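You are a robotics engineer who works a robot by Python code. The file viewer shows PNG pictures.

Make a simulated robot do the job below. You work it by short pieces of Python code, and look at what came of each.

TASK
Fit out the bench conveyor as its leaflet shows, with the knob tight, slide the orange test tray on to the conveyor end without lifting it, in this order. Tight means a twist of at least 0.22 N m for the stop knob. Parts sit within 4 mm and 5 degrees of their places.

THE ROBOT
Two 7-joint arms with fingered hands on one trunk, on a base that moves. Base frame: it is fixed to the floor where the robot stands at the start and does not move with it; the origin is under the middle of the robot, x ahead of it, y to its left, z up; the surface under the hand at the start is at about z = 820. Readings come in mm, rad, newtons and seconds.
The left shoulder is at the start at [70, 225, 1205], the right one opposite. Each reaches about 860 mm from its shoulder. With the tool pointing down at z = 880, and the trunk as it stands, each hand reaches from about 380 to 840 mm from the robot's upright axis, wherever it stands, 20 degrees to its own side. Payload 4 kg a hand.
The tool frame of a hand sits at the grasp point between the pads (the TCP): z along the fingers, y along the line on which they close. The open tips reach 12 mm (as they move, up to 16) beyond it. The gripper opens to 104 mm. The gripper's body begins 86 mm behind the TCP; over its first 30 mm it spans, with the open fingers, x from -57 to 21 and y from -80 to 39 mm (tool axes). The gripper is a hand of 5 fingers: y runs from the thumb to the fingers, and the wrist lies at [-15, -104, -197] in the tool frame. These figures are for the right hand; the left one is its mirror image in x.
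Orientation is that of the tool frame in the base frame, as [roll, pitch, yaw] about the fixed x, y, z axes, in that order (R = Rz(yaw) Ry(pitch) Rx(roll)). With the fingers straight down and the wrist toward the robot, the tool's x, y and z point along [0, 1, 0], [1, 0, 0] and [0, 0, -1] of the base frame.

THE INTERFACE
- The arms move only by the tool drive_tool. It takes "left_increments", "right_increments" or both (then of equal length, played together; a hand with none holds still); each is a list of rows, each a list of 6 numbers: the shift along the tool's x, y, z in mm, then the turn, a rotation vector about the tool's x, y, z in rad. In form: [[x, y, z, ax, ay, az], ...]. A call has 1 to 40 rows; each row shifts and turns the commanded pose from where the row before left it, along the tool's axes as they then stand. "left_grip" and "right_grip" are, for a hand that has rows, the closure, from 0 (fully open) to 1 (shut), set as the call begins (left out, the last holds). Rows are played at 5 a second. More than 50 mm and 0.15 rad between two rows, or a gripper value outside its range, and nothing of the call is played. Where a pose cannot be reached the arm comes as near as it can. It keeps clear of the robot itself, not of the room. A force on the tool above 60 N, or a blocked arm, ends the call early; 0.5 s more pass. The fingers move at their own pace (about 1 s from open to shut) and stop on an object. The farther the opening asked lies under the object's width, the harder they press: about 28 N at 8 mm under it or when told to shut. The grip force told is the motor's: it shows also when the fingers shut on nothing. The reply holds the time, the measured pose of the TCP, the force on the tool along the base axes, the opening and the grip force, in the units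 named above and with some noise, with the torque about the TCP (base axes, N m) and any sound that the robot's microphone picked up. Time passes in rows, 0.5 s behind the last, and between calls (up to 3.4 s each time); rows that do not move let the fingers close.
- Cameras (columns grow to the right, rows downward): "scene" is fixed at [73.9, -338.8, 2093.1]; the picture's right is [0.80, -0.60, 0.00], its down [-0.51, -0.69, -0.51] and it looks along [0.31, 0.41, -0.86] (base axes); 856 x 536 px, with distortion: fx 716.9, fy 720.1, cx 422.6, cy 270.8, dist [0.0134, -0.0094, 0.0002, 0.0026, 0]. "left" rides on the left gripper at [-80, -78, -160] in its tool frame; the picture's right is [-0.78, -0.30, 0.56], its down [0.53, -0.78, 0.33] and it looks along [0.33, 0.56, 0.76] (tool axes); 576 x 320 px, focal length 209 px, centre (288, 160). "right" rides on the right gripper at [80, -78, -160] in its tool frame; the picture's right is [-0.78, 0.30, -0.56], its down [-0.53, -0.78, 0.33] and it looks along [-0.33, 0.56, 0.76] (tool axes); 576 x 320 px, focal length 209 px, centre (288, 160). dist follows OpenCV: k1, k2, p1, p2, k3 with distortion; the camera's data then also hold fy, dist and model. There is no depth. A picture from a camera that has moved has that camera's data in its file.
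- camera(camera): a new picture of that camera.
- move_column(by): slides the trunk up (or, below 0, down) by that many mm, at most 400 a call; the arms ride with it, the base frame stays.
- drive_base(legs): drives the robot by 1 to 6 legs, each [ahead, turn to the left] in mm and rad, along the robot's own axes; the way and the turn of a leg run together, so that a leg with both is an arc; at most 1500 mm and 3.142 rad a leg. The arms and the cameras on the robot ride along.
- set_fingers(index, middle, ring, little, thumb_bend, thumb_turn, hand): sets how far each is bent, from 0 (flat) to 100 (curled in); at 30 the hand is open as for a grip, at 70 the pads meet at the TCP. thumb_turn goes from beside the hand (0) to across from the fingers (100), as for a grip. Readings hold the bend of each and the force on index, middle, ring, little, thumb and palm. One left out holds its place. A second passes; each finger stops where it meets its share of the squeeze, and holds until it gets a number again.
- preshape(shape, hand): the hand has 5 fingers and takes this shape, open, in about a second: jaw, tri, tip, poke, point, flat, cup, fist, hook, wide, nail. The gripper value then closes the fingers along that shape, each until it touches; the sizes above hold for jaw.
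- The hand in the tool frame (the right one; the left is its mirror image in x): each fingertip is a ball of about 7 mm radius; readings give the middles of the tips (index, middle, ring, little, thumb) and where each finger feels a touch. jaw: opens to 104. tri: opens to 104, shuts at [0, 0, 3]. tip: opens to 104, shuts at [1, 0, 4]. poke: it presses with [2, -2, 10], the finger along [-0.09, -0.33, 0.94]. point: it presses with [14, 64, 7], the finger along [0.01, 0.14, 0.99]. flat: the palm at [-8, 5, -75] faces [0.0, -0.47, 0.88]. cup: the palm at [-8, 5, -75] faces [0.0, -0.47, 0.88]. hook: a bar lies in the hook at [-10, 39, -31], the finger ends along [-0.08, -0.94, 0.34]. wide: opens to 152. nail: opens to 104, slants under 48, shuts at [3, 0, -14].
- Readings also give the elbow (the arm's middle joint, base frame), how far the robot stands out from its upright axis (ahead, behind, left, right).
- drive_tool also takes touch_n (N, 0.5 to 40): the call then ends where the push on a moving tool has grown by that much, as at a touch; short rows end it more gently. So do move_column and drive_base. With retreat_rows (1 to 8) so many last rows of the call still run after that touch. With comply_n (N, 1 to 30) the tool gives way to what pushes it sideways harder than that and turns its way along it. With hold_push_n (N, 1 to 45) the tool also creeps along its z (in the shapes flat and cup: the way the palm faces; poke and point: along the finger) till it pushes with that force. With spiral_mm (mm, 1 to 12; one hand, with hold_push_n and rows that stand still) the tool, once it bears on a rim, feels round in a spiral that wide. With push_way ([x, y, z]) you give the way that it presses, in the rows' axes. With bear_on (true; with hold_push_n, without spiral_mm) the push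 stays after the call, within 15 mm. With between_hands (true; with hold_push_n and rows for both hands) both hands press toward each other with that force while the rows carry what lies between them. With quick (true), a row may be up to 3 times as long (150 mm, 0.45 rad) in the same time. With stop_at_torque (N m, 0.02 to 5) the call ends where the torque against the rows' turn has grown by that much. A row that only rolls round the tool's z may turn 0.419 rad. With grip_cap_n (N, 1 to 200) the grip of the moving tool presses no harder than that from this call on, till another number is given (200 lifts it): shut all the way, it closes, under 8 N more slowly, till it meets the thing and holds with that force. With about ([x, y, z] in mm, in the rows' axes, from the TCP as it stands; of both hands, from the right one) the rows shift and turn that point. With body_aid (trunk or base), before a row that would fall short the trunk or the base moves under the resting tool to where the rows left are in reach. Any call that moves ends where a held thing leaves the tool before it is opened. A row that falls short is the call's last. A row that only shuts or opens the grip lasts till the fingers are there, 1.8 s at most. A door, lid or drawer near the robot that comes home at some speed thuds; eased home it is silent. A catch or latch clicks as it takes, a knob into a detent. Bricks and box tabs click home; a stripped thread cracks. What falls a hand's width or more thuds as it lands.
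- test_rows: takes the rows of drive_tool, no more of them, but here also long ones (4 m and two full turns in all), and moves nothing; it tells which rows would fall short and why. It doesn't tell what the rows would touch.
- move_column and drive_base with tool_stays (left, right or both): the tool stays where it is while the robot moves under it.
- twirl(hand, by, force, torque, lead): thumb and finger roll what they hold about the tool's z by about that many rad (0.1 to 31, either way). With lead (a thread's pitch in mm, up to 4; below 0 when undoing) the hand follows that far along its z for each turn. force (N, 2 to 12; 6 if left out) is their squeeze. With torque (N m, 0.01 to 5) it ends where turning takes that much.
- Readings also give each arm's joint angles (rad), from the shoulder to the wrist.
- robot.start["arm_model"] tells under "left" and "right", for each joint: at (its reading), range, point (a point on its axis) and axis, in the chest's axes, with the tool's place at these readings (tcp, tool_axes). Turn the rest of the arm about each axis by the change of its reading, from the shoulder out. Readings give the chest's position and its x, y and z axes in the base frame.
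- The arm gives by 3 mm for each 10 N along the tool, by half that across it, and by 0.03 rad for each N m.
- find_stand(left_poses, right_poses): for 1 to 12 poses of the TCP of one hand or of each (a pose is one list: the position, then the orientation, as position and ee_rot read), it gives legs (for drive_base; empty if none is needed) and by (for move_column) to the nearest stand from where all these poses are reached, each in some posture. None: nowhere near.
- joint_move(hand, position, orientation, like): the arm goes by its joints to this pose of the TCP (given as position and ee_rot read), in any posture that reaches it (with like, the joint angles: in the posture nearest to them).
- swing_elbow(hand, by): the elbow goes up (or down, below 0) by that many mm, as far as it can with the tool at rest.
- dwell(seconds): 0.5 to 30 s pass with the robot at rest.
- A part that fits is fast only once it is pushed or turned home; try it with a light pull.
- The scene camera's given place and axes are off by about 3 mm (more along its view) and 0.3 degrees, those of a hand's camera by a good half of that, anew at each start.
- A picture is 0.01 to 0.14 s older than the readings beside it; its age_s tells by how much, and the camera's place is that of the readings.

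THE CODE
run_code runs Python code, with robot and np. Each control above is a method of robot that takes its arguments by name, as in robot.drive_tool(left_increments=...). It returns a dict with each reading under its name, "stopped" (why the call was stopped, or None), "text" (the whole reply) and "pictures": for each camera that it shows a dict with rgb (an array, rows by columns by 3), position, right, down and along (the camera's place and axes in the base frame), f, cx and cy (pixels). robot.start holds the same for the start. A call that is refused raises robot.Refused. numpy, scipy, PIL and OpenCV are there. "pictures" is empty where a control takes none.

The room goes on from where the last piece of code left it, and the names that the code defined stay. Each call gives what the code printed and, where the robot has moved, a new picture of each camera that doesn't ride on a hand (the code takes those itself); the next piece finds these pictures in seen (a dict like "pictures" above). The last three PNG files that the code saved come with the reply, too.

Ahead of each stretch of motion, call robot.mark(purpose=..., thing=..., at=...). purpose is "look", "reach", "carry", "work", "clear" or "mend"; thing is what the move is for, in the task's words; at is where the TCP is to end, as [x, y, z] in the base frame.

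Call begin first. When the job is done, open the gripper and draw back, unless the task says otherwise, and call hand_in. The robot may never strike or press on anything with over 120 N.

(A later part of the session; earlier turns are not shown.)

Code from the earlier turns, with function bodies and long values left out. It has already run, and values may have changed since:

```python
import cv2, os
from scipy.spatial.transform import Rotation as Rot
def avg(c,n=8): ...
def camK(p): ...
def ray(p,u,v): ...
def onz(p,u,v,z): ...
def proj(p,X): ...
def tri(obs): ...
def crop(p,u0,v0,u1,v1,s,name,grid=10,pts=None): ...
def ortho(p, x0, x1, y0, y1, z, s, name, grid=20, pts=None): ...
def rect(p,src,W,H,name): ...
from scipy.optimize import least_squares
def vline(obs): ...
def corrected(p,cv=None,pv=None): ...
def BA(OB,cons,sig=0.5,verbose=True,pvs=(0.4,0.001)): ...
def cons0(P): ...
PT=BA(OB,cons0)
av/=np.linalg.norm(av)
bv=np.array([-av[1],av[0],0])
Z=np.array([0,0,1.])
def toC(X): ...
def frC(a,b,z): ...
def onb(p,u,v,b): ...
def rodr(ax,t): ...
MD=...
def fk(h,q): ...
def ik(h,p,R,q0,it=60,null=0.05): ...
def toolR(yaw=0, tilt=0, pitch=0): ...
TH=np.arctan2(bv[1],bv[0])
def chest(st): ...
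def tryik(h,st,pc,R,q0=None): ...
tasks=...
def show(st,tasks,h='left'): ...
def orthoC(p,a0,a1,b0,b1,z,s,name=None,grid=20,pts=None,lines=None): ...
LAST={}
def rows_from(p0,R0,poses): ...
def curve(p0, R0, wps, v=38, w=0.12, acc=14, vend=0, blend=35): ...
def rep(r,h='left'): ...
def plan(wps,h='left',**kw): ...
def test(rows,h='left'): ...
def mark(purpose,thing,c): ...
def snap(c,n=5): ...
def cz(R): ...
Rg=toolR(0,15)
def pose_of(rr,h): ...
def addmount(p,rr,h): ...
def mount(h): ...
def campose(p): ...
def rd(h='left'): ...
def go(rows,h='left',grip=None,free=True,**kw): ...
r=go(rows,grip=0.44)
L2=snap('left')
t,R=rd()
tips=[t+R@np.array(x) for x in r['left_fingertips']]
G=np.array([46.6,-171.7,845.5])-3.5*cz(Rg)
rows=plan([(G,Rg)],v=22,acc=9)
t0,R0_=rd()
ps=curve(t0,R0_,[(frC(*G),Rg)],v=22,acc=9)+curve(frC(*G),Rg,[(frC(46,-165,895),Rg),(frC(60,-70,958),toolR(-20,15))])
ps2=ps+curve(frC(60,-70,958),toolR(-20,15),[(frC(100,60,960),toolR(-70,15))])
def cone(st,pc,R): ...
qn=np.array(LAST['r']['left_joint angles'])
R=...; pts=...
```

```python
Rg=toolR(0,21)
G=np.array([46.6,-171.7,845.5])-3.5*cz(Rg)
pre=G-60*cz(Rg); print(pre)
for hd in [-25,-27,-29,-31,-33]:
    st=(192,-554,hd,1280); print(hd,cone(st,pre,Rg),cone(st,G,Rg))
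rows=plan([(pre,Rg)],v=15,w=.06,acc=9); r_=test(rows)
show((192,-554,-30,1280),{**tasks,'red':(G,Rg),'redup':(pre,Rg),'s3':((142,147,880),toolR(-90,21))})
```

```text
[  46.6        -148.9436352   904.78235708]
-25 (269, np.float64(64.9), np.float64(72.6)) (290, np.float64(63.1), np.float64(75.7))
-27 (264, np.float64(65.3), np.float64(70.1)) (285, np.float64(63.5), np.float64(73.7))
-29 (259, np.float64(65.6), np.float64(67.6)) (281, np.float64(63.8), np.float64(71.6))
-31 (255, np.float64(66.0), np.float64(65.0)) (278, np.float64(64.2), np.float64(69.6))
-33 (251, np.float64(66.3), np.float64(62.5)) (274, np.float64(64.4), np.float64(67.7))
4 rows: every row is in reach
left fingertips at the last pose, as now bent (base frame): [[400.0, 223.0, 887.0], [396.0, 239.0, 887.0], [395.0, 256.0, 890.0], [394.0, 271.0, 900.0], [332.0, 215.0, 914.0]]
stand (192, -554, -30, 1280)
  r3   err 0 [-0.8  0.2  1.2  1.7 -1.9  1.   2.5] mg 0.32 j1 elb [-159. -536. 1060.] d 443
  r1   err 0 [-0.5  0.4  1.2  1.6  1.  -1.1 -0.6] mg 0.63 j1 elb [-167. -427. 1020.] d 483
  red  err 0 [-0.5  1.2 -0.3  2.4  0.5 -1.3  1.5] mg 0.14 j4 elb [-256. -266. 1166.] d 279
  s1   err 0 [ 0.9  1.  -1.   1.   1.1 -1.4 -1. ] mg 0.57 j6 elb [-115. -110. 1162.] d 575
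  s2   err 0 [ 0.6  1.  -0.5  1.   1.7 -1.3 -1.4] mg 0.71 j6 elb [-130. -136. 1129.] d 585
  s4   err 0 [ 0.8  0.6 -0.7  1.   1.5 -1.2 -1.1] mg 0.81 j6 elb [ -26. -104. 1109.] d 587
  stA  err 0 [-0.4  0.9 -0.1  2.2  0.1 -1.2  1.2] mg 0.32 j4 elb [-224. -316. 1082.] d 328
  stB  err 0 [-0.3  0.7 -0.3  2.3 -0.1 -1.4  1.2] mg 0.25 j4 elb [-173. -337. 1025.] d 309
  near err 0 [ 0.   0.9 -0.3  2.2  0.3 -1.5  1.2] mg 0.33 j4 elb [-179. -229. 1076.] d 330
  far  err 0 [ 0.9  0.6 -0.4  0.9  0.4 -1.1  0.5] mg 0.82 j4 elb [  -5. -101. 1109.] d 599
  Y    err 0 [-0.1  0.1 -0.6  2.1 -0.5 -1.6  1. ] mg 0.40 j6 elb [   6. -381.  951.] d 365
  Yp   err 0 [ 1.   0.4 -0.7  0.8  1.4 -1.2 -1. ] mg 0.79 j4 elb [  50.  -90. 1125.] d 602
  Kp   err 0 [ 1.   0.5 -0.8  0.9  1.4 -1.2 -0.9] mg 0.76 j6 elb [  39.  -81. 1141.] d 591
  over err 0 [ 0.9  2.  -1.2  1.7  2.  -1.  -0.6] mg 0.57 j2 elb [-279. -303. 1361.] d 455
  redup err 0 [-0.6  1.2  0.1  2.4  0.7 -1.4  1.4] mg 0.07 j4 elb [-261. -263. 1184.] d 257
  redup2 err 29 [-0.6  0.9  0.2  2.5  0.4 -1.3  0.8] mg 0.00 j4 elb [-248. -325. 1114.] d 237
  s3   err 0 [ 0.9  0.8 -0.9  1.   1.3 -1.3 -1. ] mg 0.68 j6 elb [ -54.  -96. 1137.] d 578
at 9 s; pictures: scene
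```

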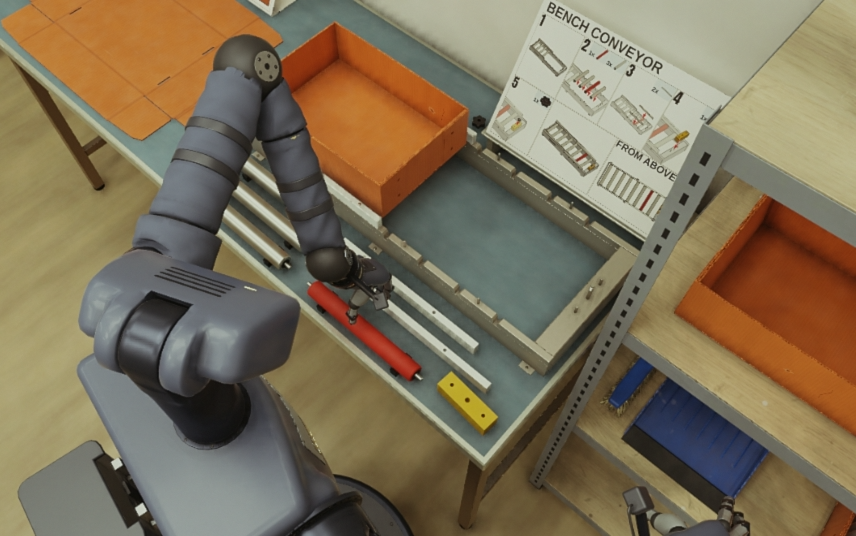

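```python
mark('reach','red roller',G)
r=go(rows)
r=robot.drive_base(legs=[[0,-0.33]],tool_stays='left'); rep(r); print(r['robot x, y, heading'],r['chest position'])
t,R=rd()
hd=np.degrees(r['robot x, y, heading'][2]-TH); ax=toC(r['robot x, y, heading'][:2]+[0])
print(cone((ax[0],ax[1],hd,r['chest position'][2]),toC(t),R))
```

```text
t 10.0 stop None | C [  47.  -149.3  904.4] F [ 0.5  0.8 -0.2] M [-0.02 -0.02  0.  ] w 58.8 gf 0.1 ff [0.1, 0.1, 0.0, 0.0, 0.0, 0.0] elb [-152. -159. 1376.] q [-1.141, 2.498, 0.393, 2.26, 0.817, -0.768, 2.077]
    ["left joints allow a turn about the tool's z of: [1.396, -0.175]"]
t 13.5 stop None | C [  46.5 -150.9  903.2] F [ 0.3 -0.1  0.6] M [-0.02  0.05 -0.01] w 58.8 gf 0.0 ff [0.0, 0.0, 0.0, 0.0, 0.1, 0.1] elb [-165. -126. 1360.] q [-0.831, 2.009, -0.091, 2.447, 0.562, -0.876, 2.115]
[4.4, -0.4, -0.325] [0.2, 0.2, 1280.5]
(254, np.float64(66.1), np.float64(66.2))
at 14 s; pictures: scene
```

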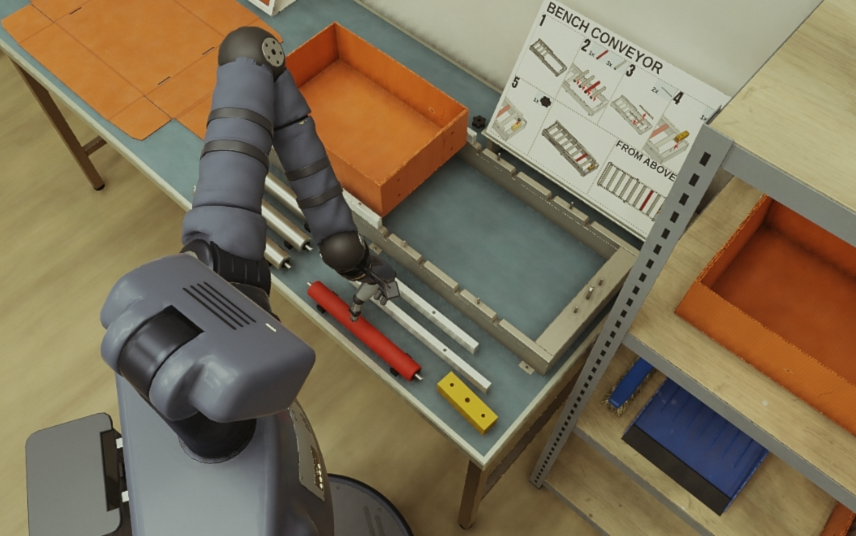

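```python
r=robot.swing_elbow(hand='left',by=-220); rep(r)
L3=snap('left')
t,R=rd()
crop(L3,0,0,576,320,3,'a.png',grid=20,pts=proj(corrected(L3),pts_:=[frC(-106.6,-170.9,845.2),frC(199.1,-171.1,845.2),PT['B1'],PT['B2'],PT['A2'],PT['Y1'],PT['Y2'],PT['np1'],PT['np2']]))
rows=plan([(G,Rg)],v=22,acc=9); r_=test(rows)
```

```text
t 14.7 stop None | C [  46.3 -150.7  903.4] F [-0.  -0.2 -0.3] M [-0.01 -0.02 -0.01] w 58.8 gf 0.1 ff [0.1, 0.0, 0.0, 0.0, 0.1, 0.0] elb [-240. -194. 1275.] q [-0.787, 1.611, 0.052, 2.449, 0.672, -1.126, 1.703]
    ['left hand out of reach, approached as far as the arm can: row 1']
5 rows: left hand would fall short: row 4, 5 (row 4: joint 1 at its end (1 is at the shoulder); short by 6.0 mm and 0.0 rad; another posture of the arm reaches the last pose; with body_aid the robot looks for a place from which the rows are in reach)
left fingertips at the last pose, as now bent (base frame): [[381.0, 219.0, 832.0], [377.0, 235.0, 832.0], [376.0, 252.0, 836.0], [375.0, 267.0, 846.0], [313.0, 211.0, 859.0]]
at 15 s; pictures: scene, a.png
```

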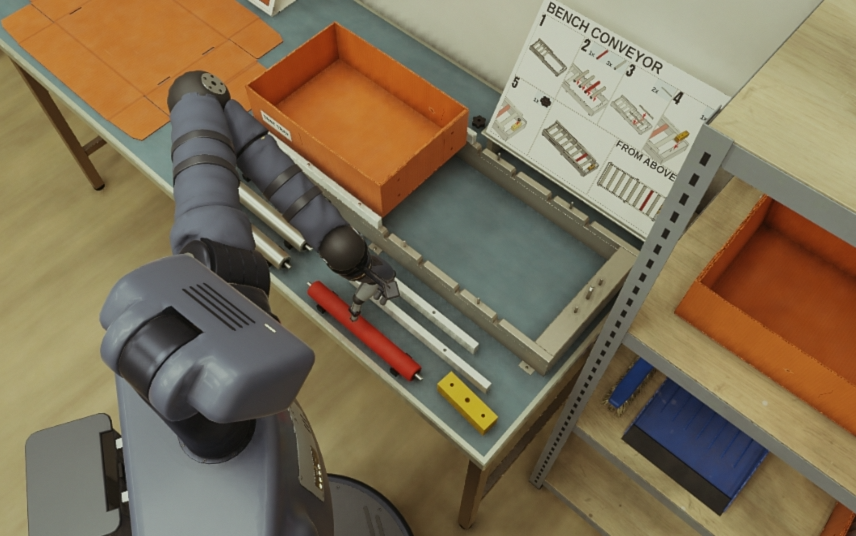

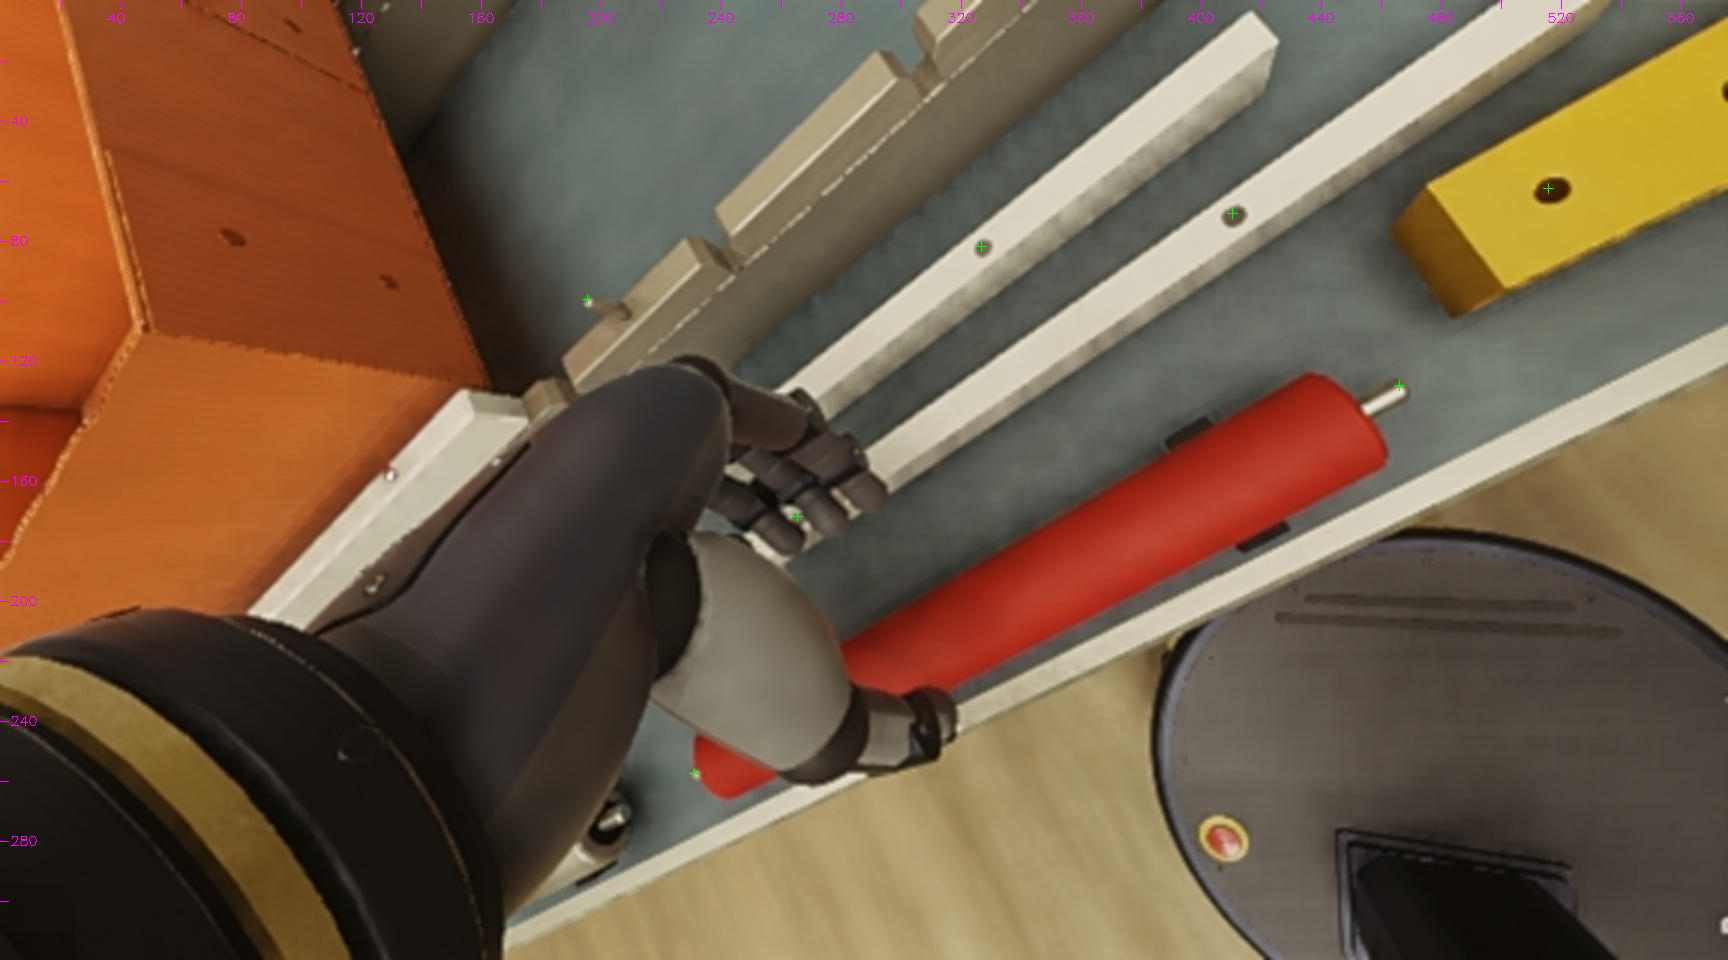

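```python
r=robot.swing_elbow(hand='left',by=-130); rep(r)
rows=plan([(G,Rg)],v=22,acc=9); r_=test(rows)
```

```text
t 15.2 stop None | C [  46.3 -150.9  903.2] F [ 0.9 -0.1 -1.2] M [ 0.05 -0.03  0.01] w 58.8 gf 0.0 ff [0.1, 0.1, 0.0, 0.0, 0.1, 0.1] elb [-240. -194. 1275.] q [-0.787, 1.613, 0.051, 2.449, 0.67, -1.124, 1.705]
    ['left hand out of reach, approached as far as the arm can: row 1']
5 rows: left hand would fall short: row 4, 5 (row 4: joint 1 at its end (1 is at the shoulder); short by 6.0 mm and 0.0 rad; another posture of the arm reaches the last pose; with body_aid the robot looks for a place from which the rows are in reach)
left fingertips at the last pose, as now bent (base frame): [[381.0, 219.0, 832.0], [377.0, 235.0, 832.0], [377.0, 252.0, 836.0], [375.0, 267.0, 846.0], [313.0, 211.0, 860.0]]
at 15 s; pictures: scene
```

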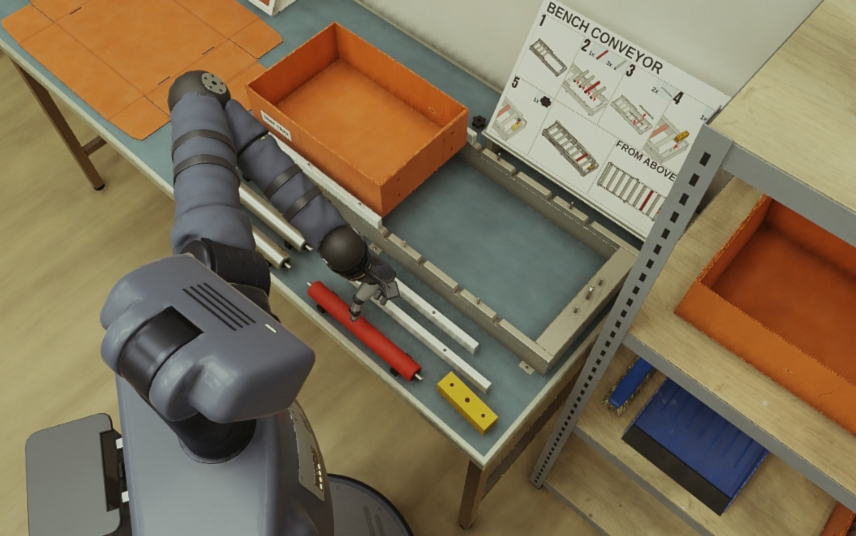

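```python
qn=np.array(LAST['r']['left_joint angles'])
p0,R0_,pts0,_=fk('left',qn)
def ikfix(h,p,R,q0,j,val):
    idx=[i for i in range(7) if i!=j]
    def f(x):
        q=np.zeros(7);q[idx]=x;q[j]=val; pp,RR,_,_=fk(h,q)
        return np.r_[pp-p,300*Rot.from_matrix(R@RR.T).as_rotvec(),.01*(x-q0[idx])]
    s=least_squares(f,q0[idx]); q=np.zeros(7);q[idx]=s.x;q[j]=val; return q,s.cost
q=qn.copy()
Rch=rodr(Z,-0.325)
for j2 in [1.4,1.25,1.1,0.9,0.7,0.5,0.3]:
    q,cst=ikfix('left',p0,R0_,q,1,j2)
    dv=[Rch@(fk('left',qn+(q-qn)*t)[0]-p0) for t in np.linspace(0,1,9)]
    d=max(dv,key=np.linalg.norm)
    print(q.round(2),round(cst,2),'dev',np.array([d@av,d@bv,d[2]]).round(),'elb',toC(Rch@fk('left',q)[2][3]+[0,0,1280]).round())
```

```text
[-0.66  1.4   0.02  2.45  0.68 -1.26  1.52] 0.0 dev [-2.  1.  0.] elb [-258. -234. 1224.]
[-0.64  1.25  0.06  2.45  0.66 -1.36  1.39] 0.0 dev [-2.  3.  1.] elb [-261. -263. 1186.]
[-0.6   1.1   0.1   2.45  0.64 -1.46  1.26] 0.0 dev [-3.  5.  1.] elb [-256. -292. 1147.]
[-0.56  0.9   0.15  2.45  0.59 -1.58  1.09] 0.0 dev [-4. 10.  3.] elb [-238. -329. 1098.]
[-0.51  0.7   0.21  2.45  0.52 -1.7   0.9 ] 0.0 dev [-6. 17.  5.] elb [-206. -363. 1052.]
[-0.45  0.5   0.26  2.45  0.42 -1.79  0.71] 0.0 dev [-7. 27.  9.] elb [-162. -392. 1013.]
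[-0.38  0.3   0.33  2.45  0.3  -1.87  0.49] 0.0 dev [-9. 41. 15.] elb [-107. -415.  982.]
at 15 s; pictures: none, as the robot has not moved
```

```python
r=robot.joint_move(hand='left',position=[float(x) for x in frC(*pre)],orientation=[float(x) for x in Rot.from_matrix(Rg).as_euler('xyz')],like=[-0.58,1.0,0.12,2.44,0.62,-1.52,1.17]); rep(r)
rows=plan([(G,Rg)],v=22,acc=9); r_=test(rows)
```

```text
t 17.0 stop None | C [  47.  -150.1  905.4] F [-0.4 -0.4 -0.3] M [0.   0.02 0.02] w 58.8 gf 0.2 ff [0.0, 0.0, 0.0, 0.1, 0.0, 0.1] elb [-246. -311. 1116.] q [-0.581, 0.976, 0.134, 2.449, 0.607, -1.532, 1.155]
5 rows: every row is in reach
left fingertips at the last pose, as now bent (base frame): [[381.0, 219.0, 831.0], [378.0, 235.0, 831.0], [377.0, 251.0, 835.0], [375.0, 267.0, 845.0], [313.0, 211.0, 859.0]]
at 17 s; pictures: scene
```

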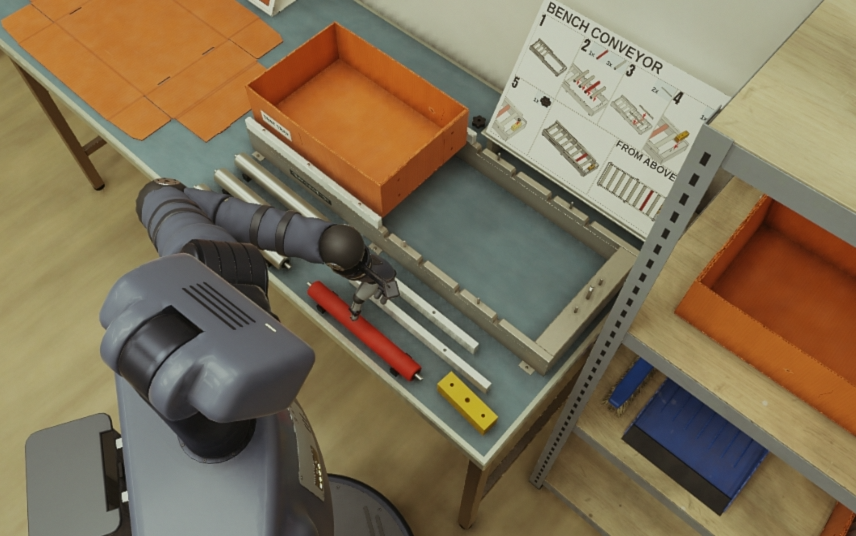

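```python
G=np.array([46.6,-171.7,845.5])-3.0*cz(Rg)
rows=plan([(G,Rg)],v=22,acc=9)
r=go(rows)
if r['stopped'] is None and abs(r['left_force'][2])<5:
    r=go([[0]*6]*2,grip=1.0,free=False)
    print(r['left_fingertips'],r['text'][-900:])
L4=snap('left'); crop(L4,0,0,576,320,3,'a.png',grid=20)
```

```text
t 18.4 stop None | C [  47.7 -168.8  846.8] F [ 0.1 -0.4  0. ] M [-0.02  0.02  0.03] w 58.8 gf 0.1 ff [0.0, 0.3, 0.1, 0.0, 0.0, 0.0] elb [-240. -341. 1101.] q [-0.62, 0.888, -0.009, 2.361, 0.429, -1.403, 1.147]
    ["left joints allow a turn about the tool's z of: [1.047, -0.698]"]
t 20.1 stop None | C [  48.  -168.9  847. ] F [0.3 0.4 0.1] M [ 0.04 -0.02 -0.15] w 28.7 gf 28.2 ff [13.5, 6.5, 4.9, 0.0, 24.7, 0.1] elb [-240. -342. 1099.] q [-0.62, 0.89, -0.009, 2.361, 0.431, -1.401, 1.145]
    ["left joints allow a turn about the tool's z of: [1.047, -0.698]"]
[[-6.3, 19.6, 3.6], [11.3, 21.3, 3.8], [28.2, 21.5, 0.5], [42.8, 41.1, -11.9], [-0.6, -23.5, 3.2]] 22.6, 466.4, 1099.1]
right_position: [340.2, -508.8, 1098.9]
right_ee_rot: [2.976, -0.636, 0.679]
right_force: [0.8, -0.1, -0.4]
right_mean force: [0.02, -0.02, 0.06]
right_moment: [-0.01, 0.0, 0.0]
right_width: 103.4
right_grasp_force: 0.0
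right_shape: jaw
right_bend: [30.0, 30.0, 30.0, 30.0, 30.0, 97.0]
right_finger forces: [0.1, 0.1, 0.0, 0.1, 0.0, 0.1]
right_fingertips: [[6.0, 58.0, 3.0], [-10.5, 58.1, 3.5], [-28.6, 59.0, -0.1], [-42.9, 55.9, -18.8], [0.6, -59.5, 3.1]]
right_joint angles: [-0.353, 1.117, 0.429, 2.299, -2.407, 1.038, -1.723]
right_elbow: [-131.5, -509.3, 1144.3]
left joints allow a turn about the tool's z of: [1.047, -0.698]
trunk travel left (down, up): [-775.0, 165.0]
robot x, y, heading: [4.4, -0.4, -0.325]
stands out: [548.0, 270.0, 562.0, 604.0]
chest position: [0.1, -0.4, 1279.8]
chest axes: [[0.9466, -0.3224, 0.0], [0.3224, 0.9466, 0.0001], [0.0, -0.0001, 1.0]]
at 20 s; pictures: scene, a.png
```

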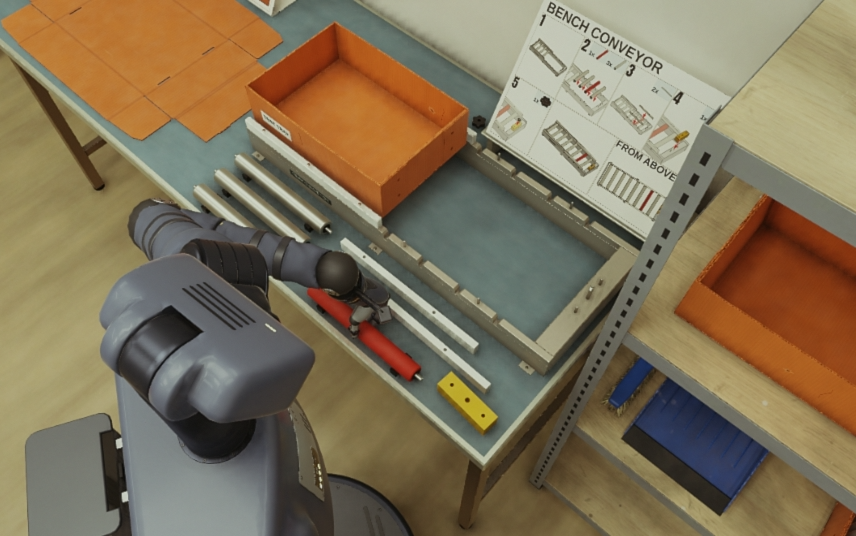

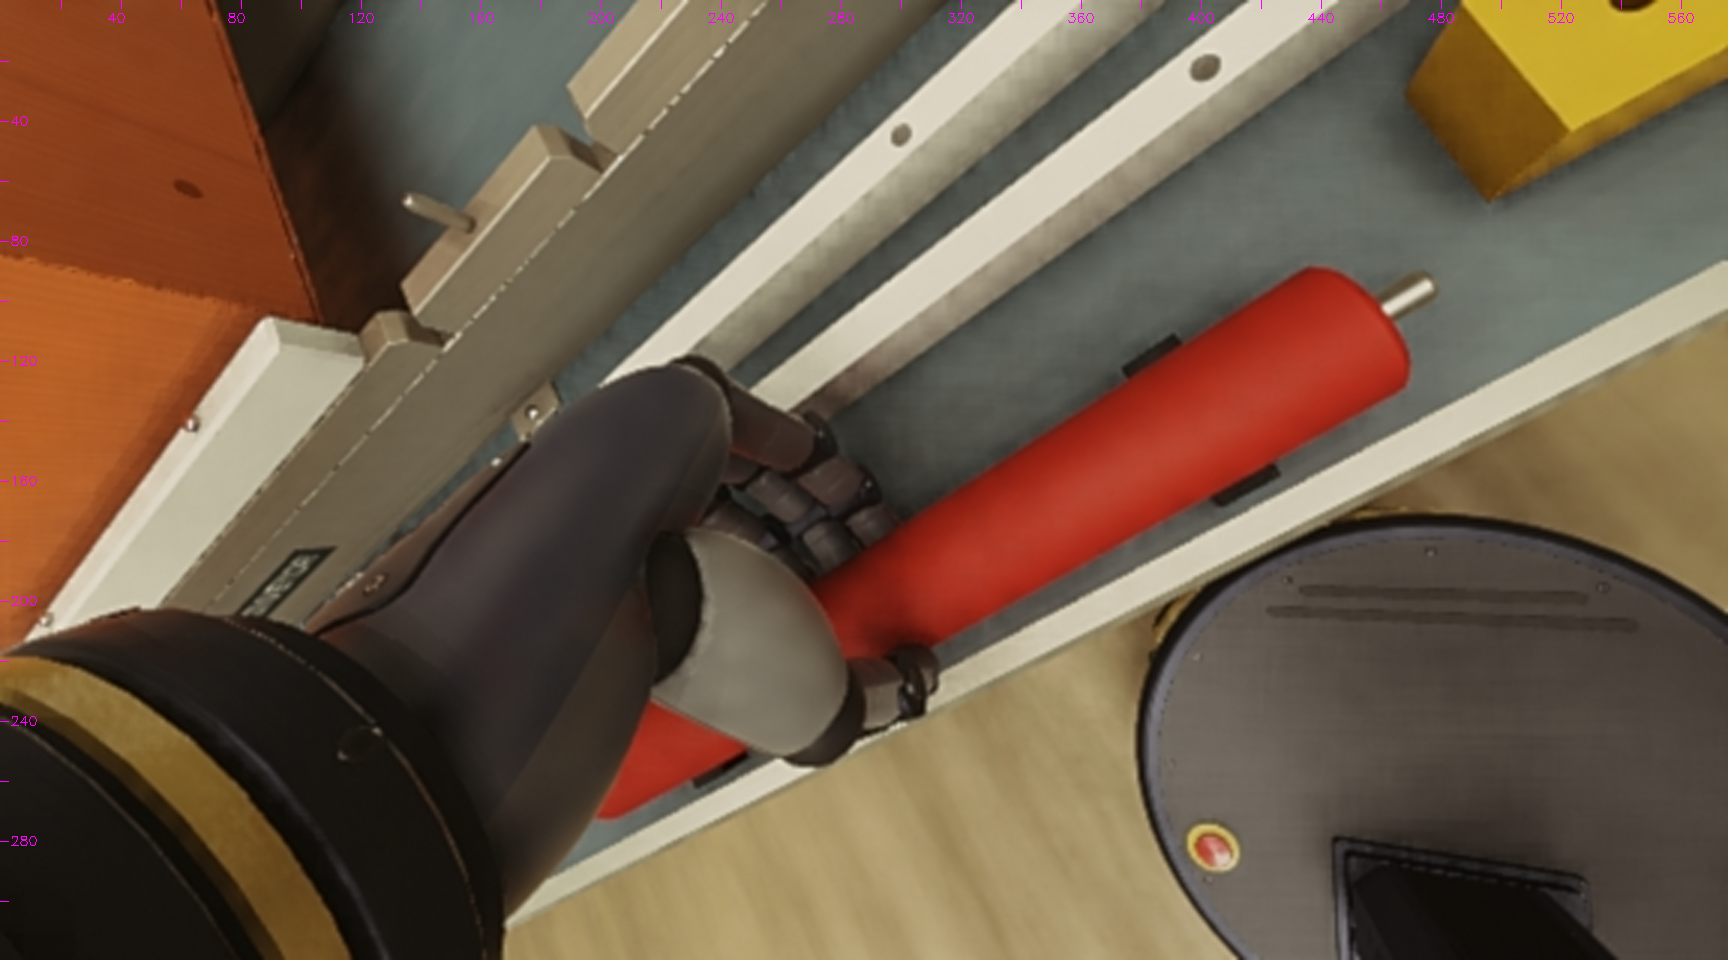

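```python
SL=[-47.3,47.3,141.8,236.4]
Rp=toolR(-90,21)
rows=plan([((48,-163,885),Rg),((70,-90,948),toolR(-15,21)),((115,40,955),toolR(-60,21)),((SL[2]+1,146,922),Rp)],v=36,w=.11,acc=10)
r_=test(rows)
if 'every row' in r_['text']:
    mark('carry','red roller',(SL[2],147.5,882))
    r=go(rows); print(r['left_fingertips'])
    L5=snap('left'); S5=snap('scene'); crop(L5,0,0,576,320,3,'a.png',grid=20); crop(S5,400,150,640,340,5,'b.png')
```

```text
20 rows: every row is in reach
left fingertips at the last pose, as now bent (base frame): [[673.0, 170.0, 912.0], [690.0, 172.0, 912.0], [707.0, 175.0, 914.0], [726.0, 155.0, 919.0], [671.0, 211.0, 929.0]]
t 24.5 stop stopped in row 20 (left hand): the held thing left the tool; the commanded pose is now the measured one | C [139.  133.3 929.9] F [-0.8 -0.   0.2] M [ 0.03 -0.02 -0.03] w 5.2 gf 0.1 ff [0.0, 0.1, 0.1, 0.0, 0.1, 0.0] elb [ -59. -107. 1120.] q [0.792, 0.75, -0.557, 1.203, 1.124, -1.536, -0.866]
    ["left joints allow a turn about the tool's z of: [0.873, -3.316]", 'stopped in row 20 (left hand): the held thing left the tool; the commanded pose is now the measured one']
[[-5.8, 8.3, 3.6], [10.9, 9.2, 4.4], [27.2, 10.1, -0.3], [41.6, 35.0, -10.4], [0.1, -10.5, 2.8]]
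at 24 s; pictures: scene, a.png, b.png
```

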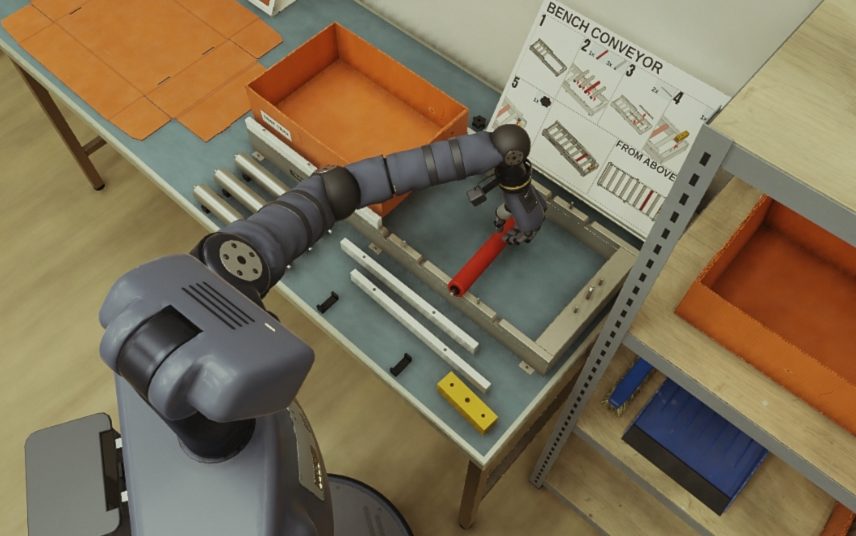

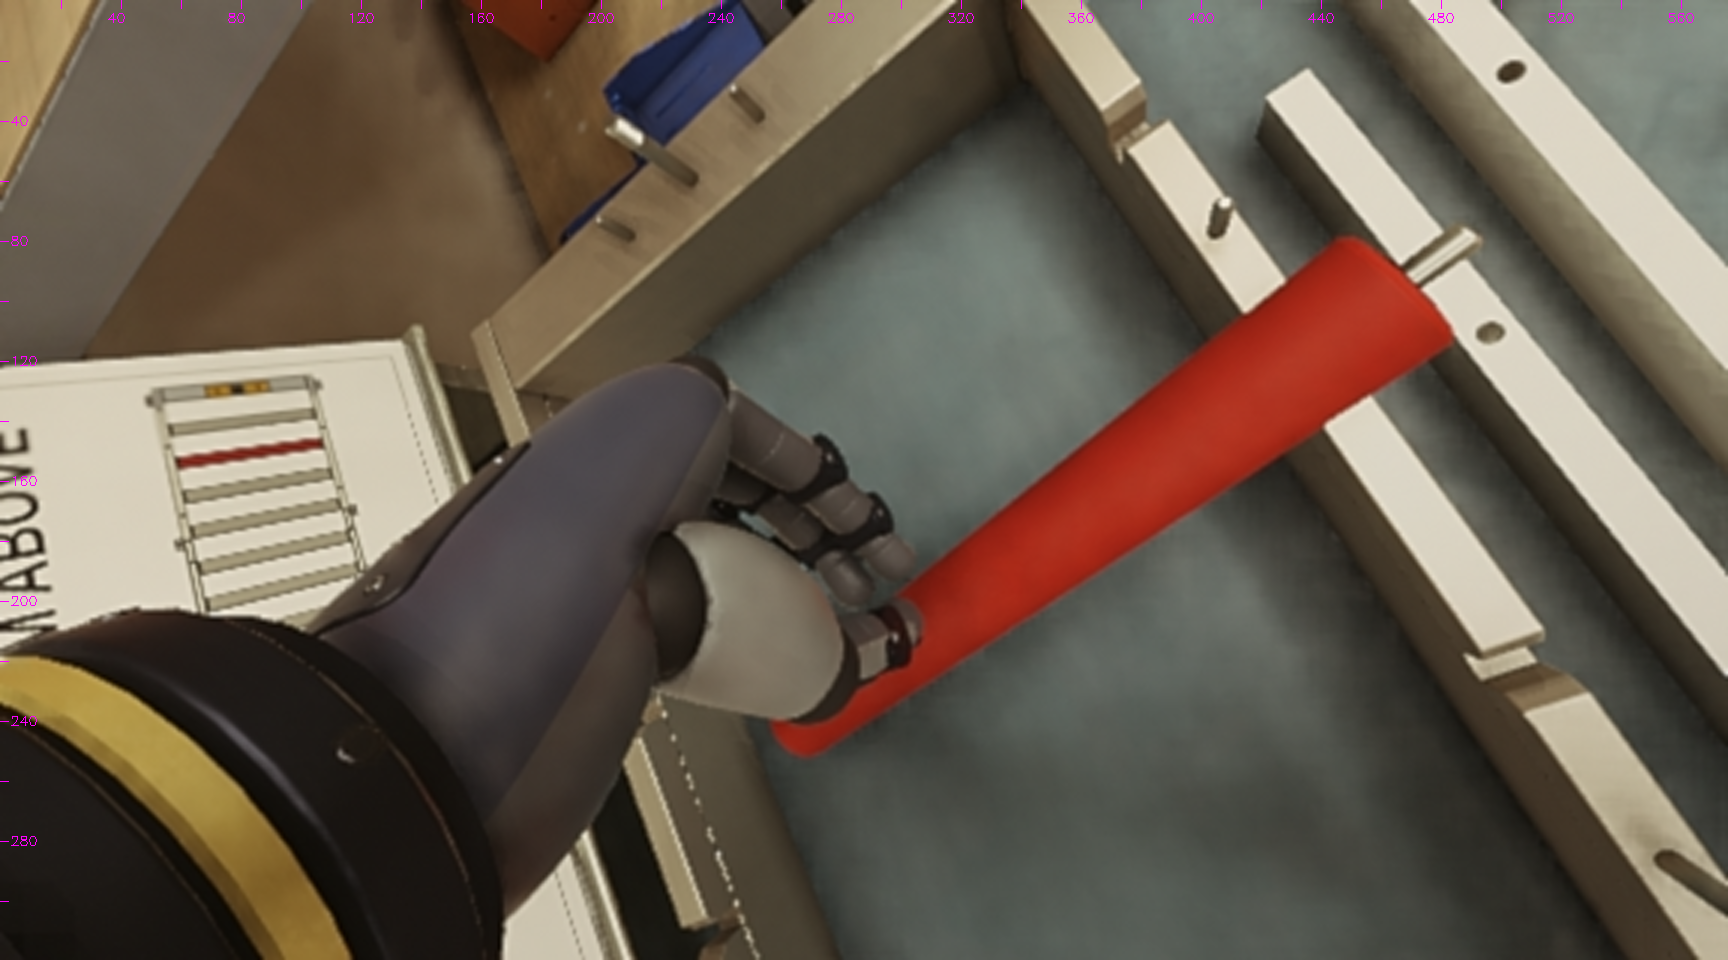

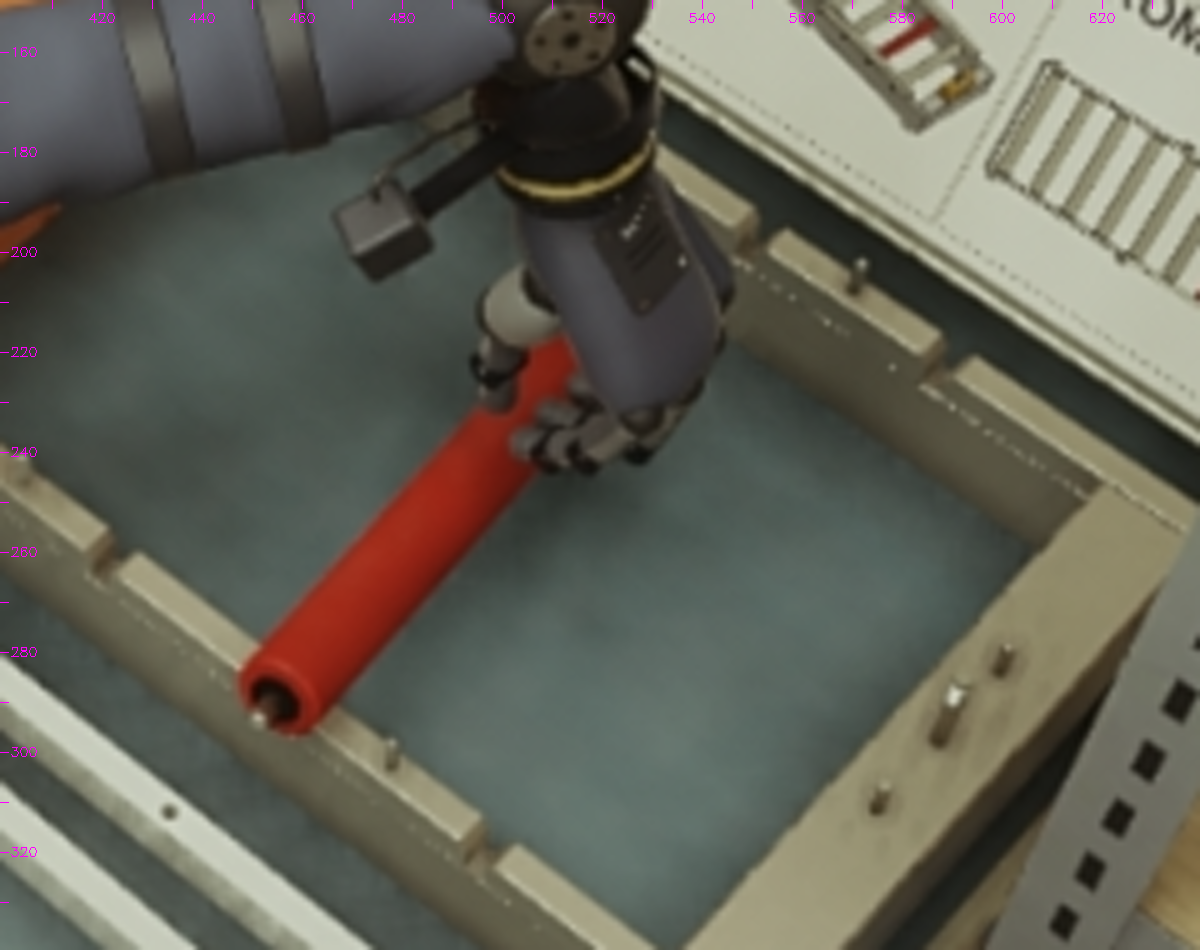

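```python
print(r['text'][-700:])
L6=snap('left'); S6=snap('scene')
print(np.abs(L6['rgb'].astype(int)-L5['rgb']).max())
X,e=tri([(corrected(L6),490,79),(corrected(S6),451.3,293)]); print(toC(X),e)
def redmask(p):
    im=cv2.GaussianBlur(p['rgb'],(0,0),.6).astype(float); return (im[...,0]-np.maximum(im[...,1],im[...,2]))/(im[...,0]+20)
crop(L6,380,40,520,170,9,'a.png')
crop(L6,230,170,350,270,9,'b.png')
```

```text
t_finger forces: [0.0, 0.0, 0.0, 0.0, 0.1, 0.0]
right_fingertips: [[6.0, 58.0, 3.0], [-10.5, 58.1, 3.5], [-28.6, 59.0, -0.1], [-42.9, 55.9, -18.8], [0.6, -59.5, 3.1]]
right_joint angles: [-0.353, 1.117, 0.428, 2.299, -2.407, 1.038, -1.723]
right_elbow: [-131.5, -509.3, 1144.3]
left joints allow a turn about the tool's z of: [0.873, -3.316]
trunk travel left (down, up): [-776.0, 164.0]
robot x, y, heading: [4.3, -0.4, -0.325]
stands out: [649.0, 270.0, 520.0, 603.0]
chest position: [-1.0, 0.4, 1279.9]
chest axes: [[0.9466, -0.3223, 0.0007], [0.3223, 0.9466, -0.0001], [-0.0006, 0.0003, 1.0]]
stopped in row 20 (left hand): the held thing left the tool; the commanded pose is now the measured one
8
[148.6204318  -30.6967459  921.17361857] [array([0.2, 0.1]), array([0.1, 0. ])]
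at 24 s; pictures: a.png, b.png
```

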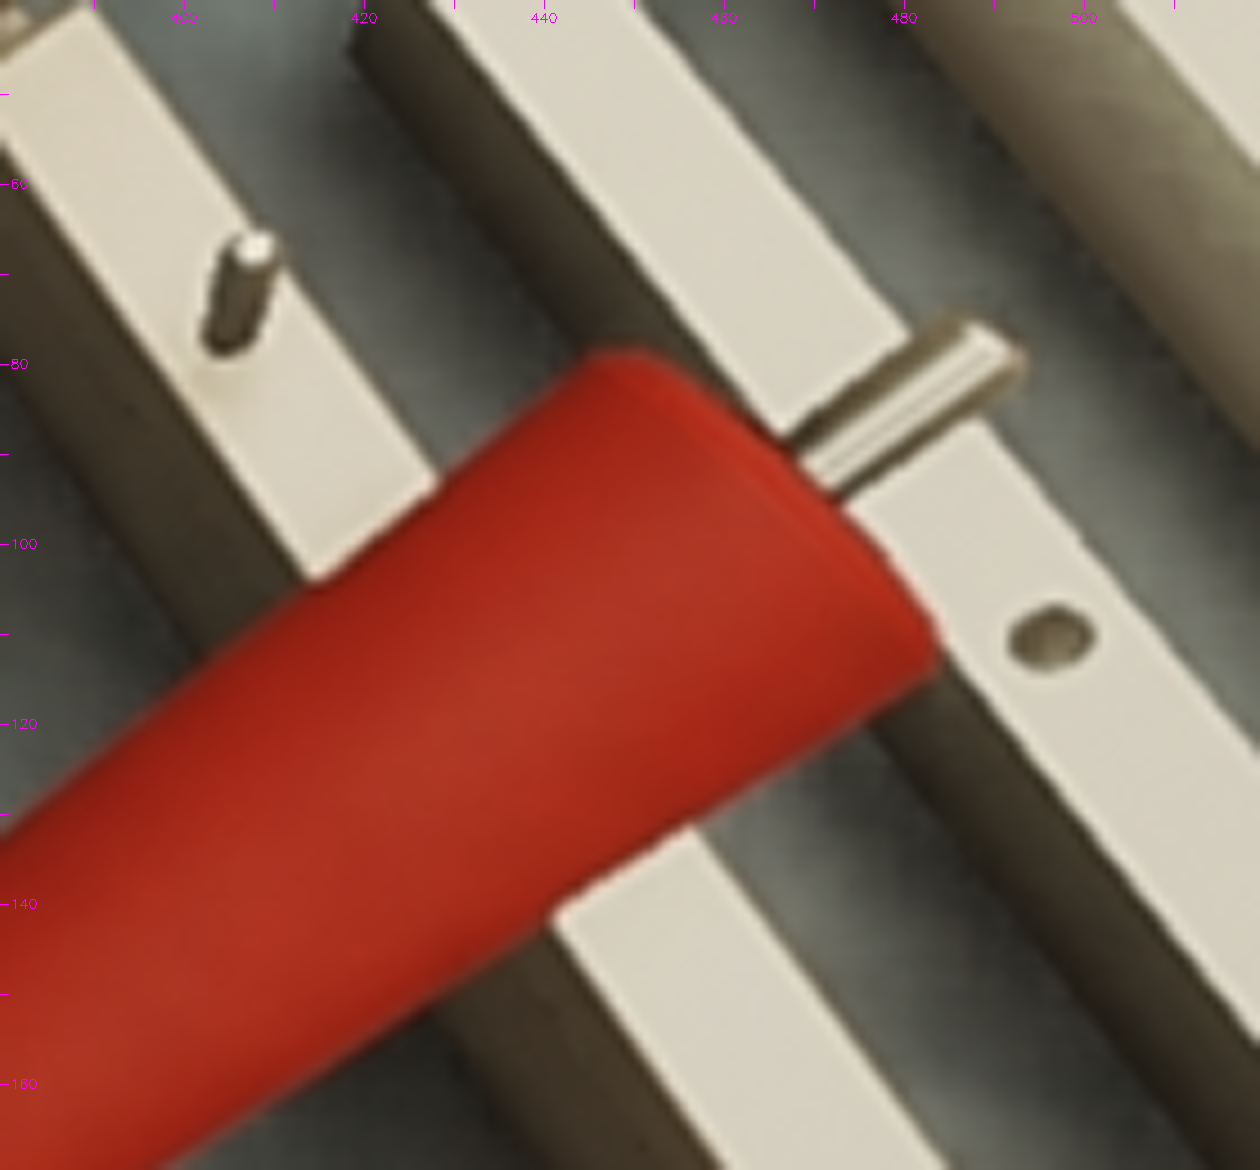

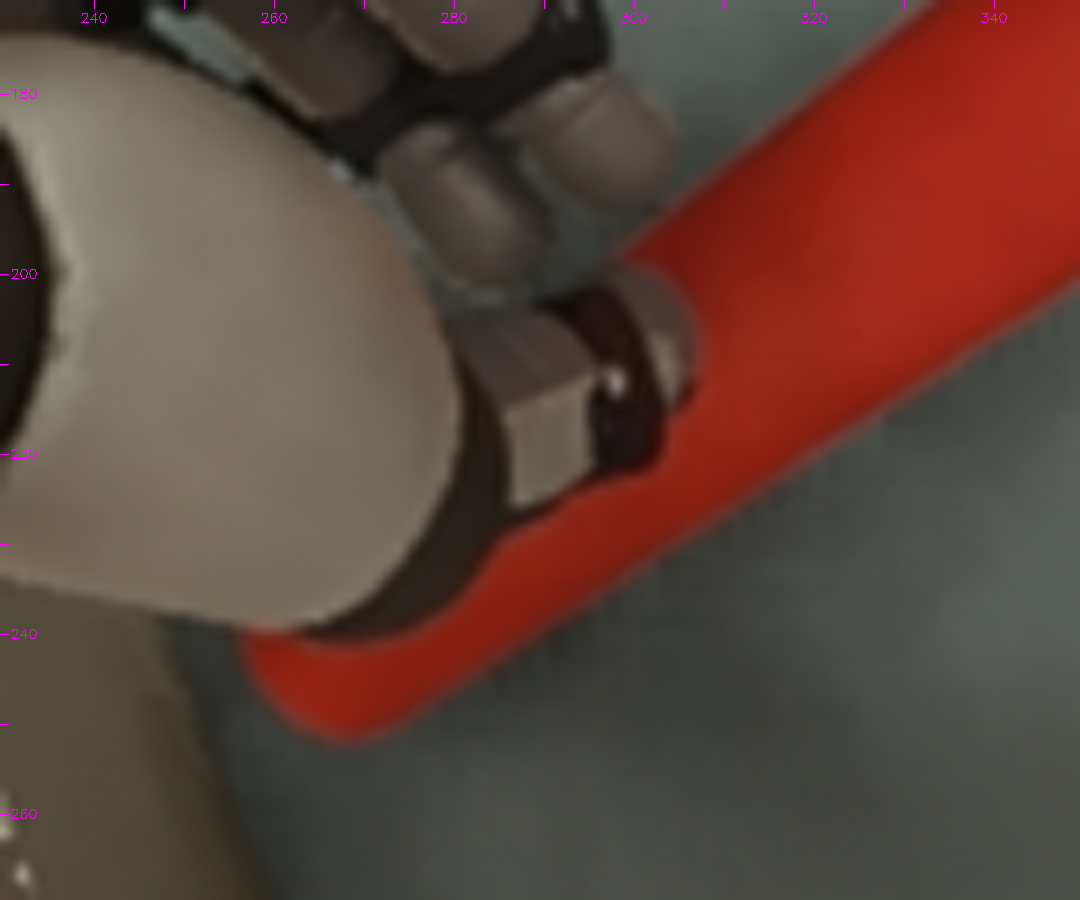

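```python
from scipy.ndimage import map_coordinates
def rays(p,uv):
    K,d,R,c=camK(p); x=cv2.undistortPoints(np.array(uv,float).reshape(-1,1,2),K,d)[:,0]
    w=np.c_[x,np.ones(len(x))]@R; return c,w/np.linalg.norm(w,axis=1)[:,None]
def sil(p,A,B,rad,ts):
    c=np.array(p['position']); d=(B-A)/np.linalg.norm(B-A); out=[]
    for t in ts:
        X=A+(B-A)*t; v=c-X; v-=d*(v@d); D=np.linalg.norm(v); v/=D; n=np.cross(d,v)
        for s in (1,-1):
            Y=X+rad*(v*rad/D+s*n*np.sqrt(1-(rad/D)**2)); out.append((Y,s*n))
    return out
def edgepts(p,A,B,rad,ts,feat,win=5,thr=0.02,sign=0):
    q=corrected(p); F=feat(p); pts=[]
    for Y,n in sil(q,A,B,rad,ts):
        u=proj(q,[Y,Y+(B-A)*.01,Y+n]); tg=u[1]-u[0]; tg/=np.linalg.norm(tg); nn=np.array([-tg[1],tg[0]])
        if nn@(u[2]-u[0])<0: nn=-nn
        s=np.arange(-win,win+.01,.25); xy=u[0]+s[:,None]*nn
        if xy.min()<1 or xy[:,0].max()>F.shape[1]-2 or xy[:,1].max()>F.shape[0]-2: continue
        pr=np.mean([map_coordinates(F,[xy[:,1]+k*tg[1],xy[:,0]+k*tg[0]],order=1) for k in (-1,0,1)],0)
        g=-np.gradient(pr,s) if sign else np.abs(np.gradient(pr,s))
        g=np.convolve(g,np.ones(5)/5,'same'); i=g.argmax()
        if g[i]<thr or i<3 or i>len(s)-4: continue
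        w=np.clip(g[max(i-5,0):i+6]-g[i]*.4,0,None); pts.append(u[0]+nn*(w@s[max(i-5,0):i+6]/w.sum()))
    return np.array(pts)
def fitcyl(views,A,B,rad,fixrad=False):
    d=(B-A)/np.linalg.norm(B-A); e1=np.cross(d,Z); e1/=np.linalg.norm(e1); e2=np.cross(e1,d)
    RR=[(rays(corrected(p),pts),corrected(p)) for p,pts in views]
    def un(x): return A+x[0]*e1+x[1]*e2,B+x[2]*e1+x[3]*e2,rad+(0 if fixrad else x[4])
    def f(x):
        a,b,r_=un(x); dd=(b-a)/np.linalg.norm(b-a); res=[]
        for (c,w),q in RR:
            n=np.cross(w,dd); n/=np.linalg.norm(n,axis=1)[:,None]
            res.append((np.abs(n@(a-c))-r_)/(np.linalg.norm((a+b)/2-c)/q['f']))
        return np.concatenate(res+[x*.01])
    s=least_squares(f,np.zeros(5),loss='cauchy',f_scale=.4); return un(s.x)+(np.median(np.abs(s.fun)),)
def redf(p):
    im=p['rgb'].astype(float); return im[...,0]-im[...,1]*1.0
A=X.copy(); B=frC(118,260,836); rad=16.5
for win in (8,4,2.5):
    V=[(L6,edgepts(L6,A,B,rad,np.linspace(.08,.55,30),redf,win,3,1)),(S6,edgepts(S6,A,B,rad,np.linspace(.1,.6,30),redf,min(win,4),3,1))]
    A,B,rad,e=fitcyl(V,A,B,rad); print(toC(A).round(1),toC(B).round(1),rad,e)
crop(L6,230,40,520,270,5,'a.png',pts=V[0][1])
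def intool(p,u,v,x):
    t,R=campose(p); c,w=ray(corrected(p),u,v); c=R.T@(c-t); w=R.T@w; return (c+w*(x-c[0])/w[0]).round(0)
print('index',[intool(L4,u,v,-6) for u,v in [(232,130),(268,147),(286,164)]],'thumb',[intool(L4,u,v,0) for u,v in [(276,238),(302,230),(304,222)]])
print('index shut',[intool(L6,u,v,-6) for u,v in [(232,130),(272,156),(288,174),(298,186)]],'thumb',[intool(L6,u,v,0) for u,v in [(276,224),(298,214)]])
```

```text
[149.4 -29.6 924.7] [107.7 259.8 839.1] 17.235023854222703 0.09541841487727529
[149.4 -29.7 924.2] [107.5 260.3 840.7] 17.242709578405794 0.11182164553697749
[149.4 -29.8 924.1] [107.5 260.4 841. ] 17.235146151449477 0.14670117763712506
index [array([ -6.,  38., -71.]), array([ -6.,  44., -27.]), array([-6., 34., -3.])] thumb [array([  0., -39., -43.]), array([  0., -30.,  -5.]), array([  0., -23.,   4.])]
index shut [array([ -6.,  38., -71.]), array([ -6.,  34., -25.]), array([-6., 21., -6.]), array([-6., 11.,  5.])] thumb [array([  0., -29., -39.]), array([  0., -16.,  -2.])]
at 24 s; pictures: a.png
```

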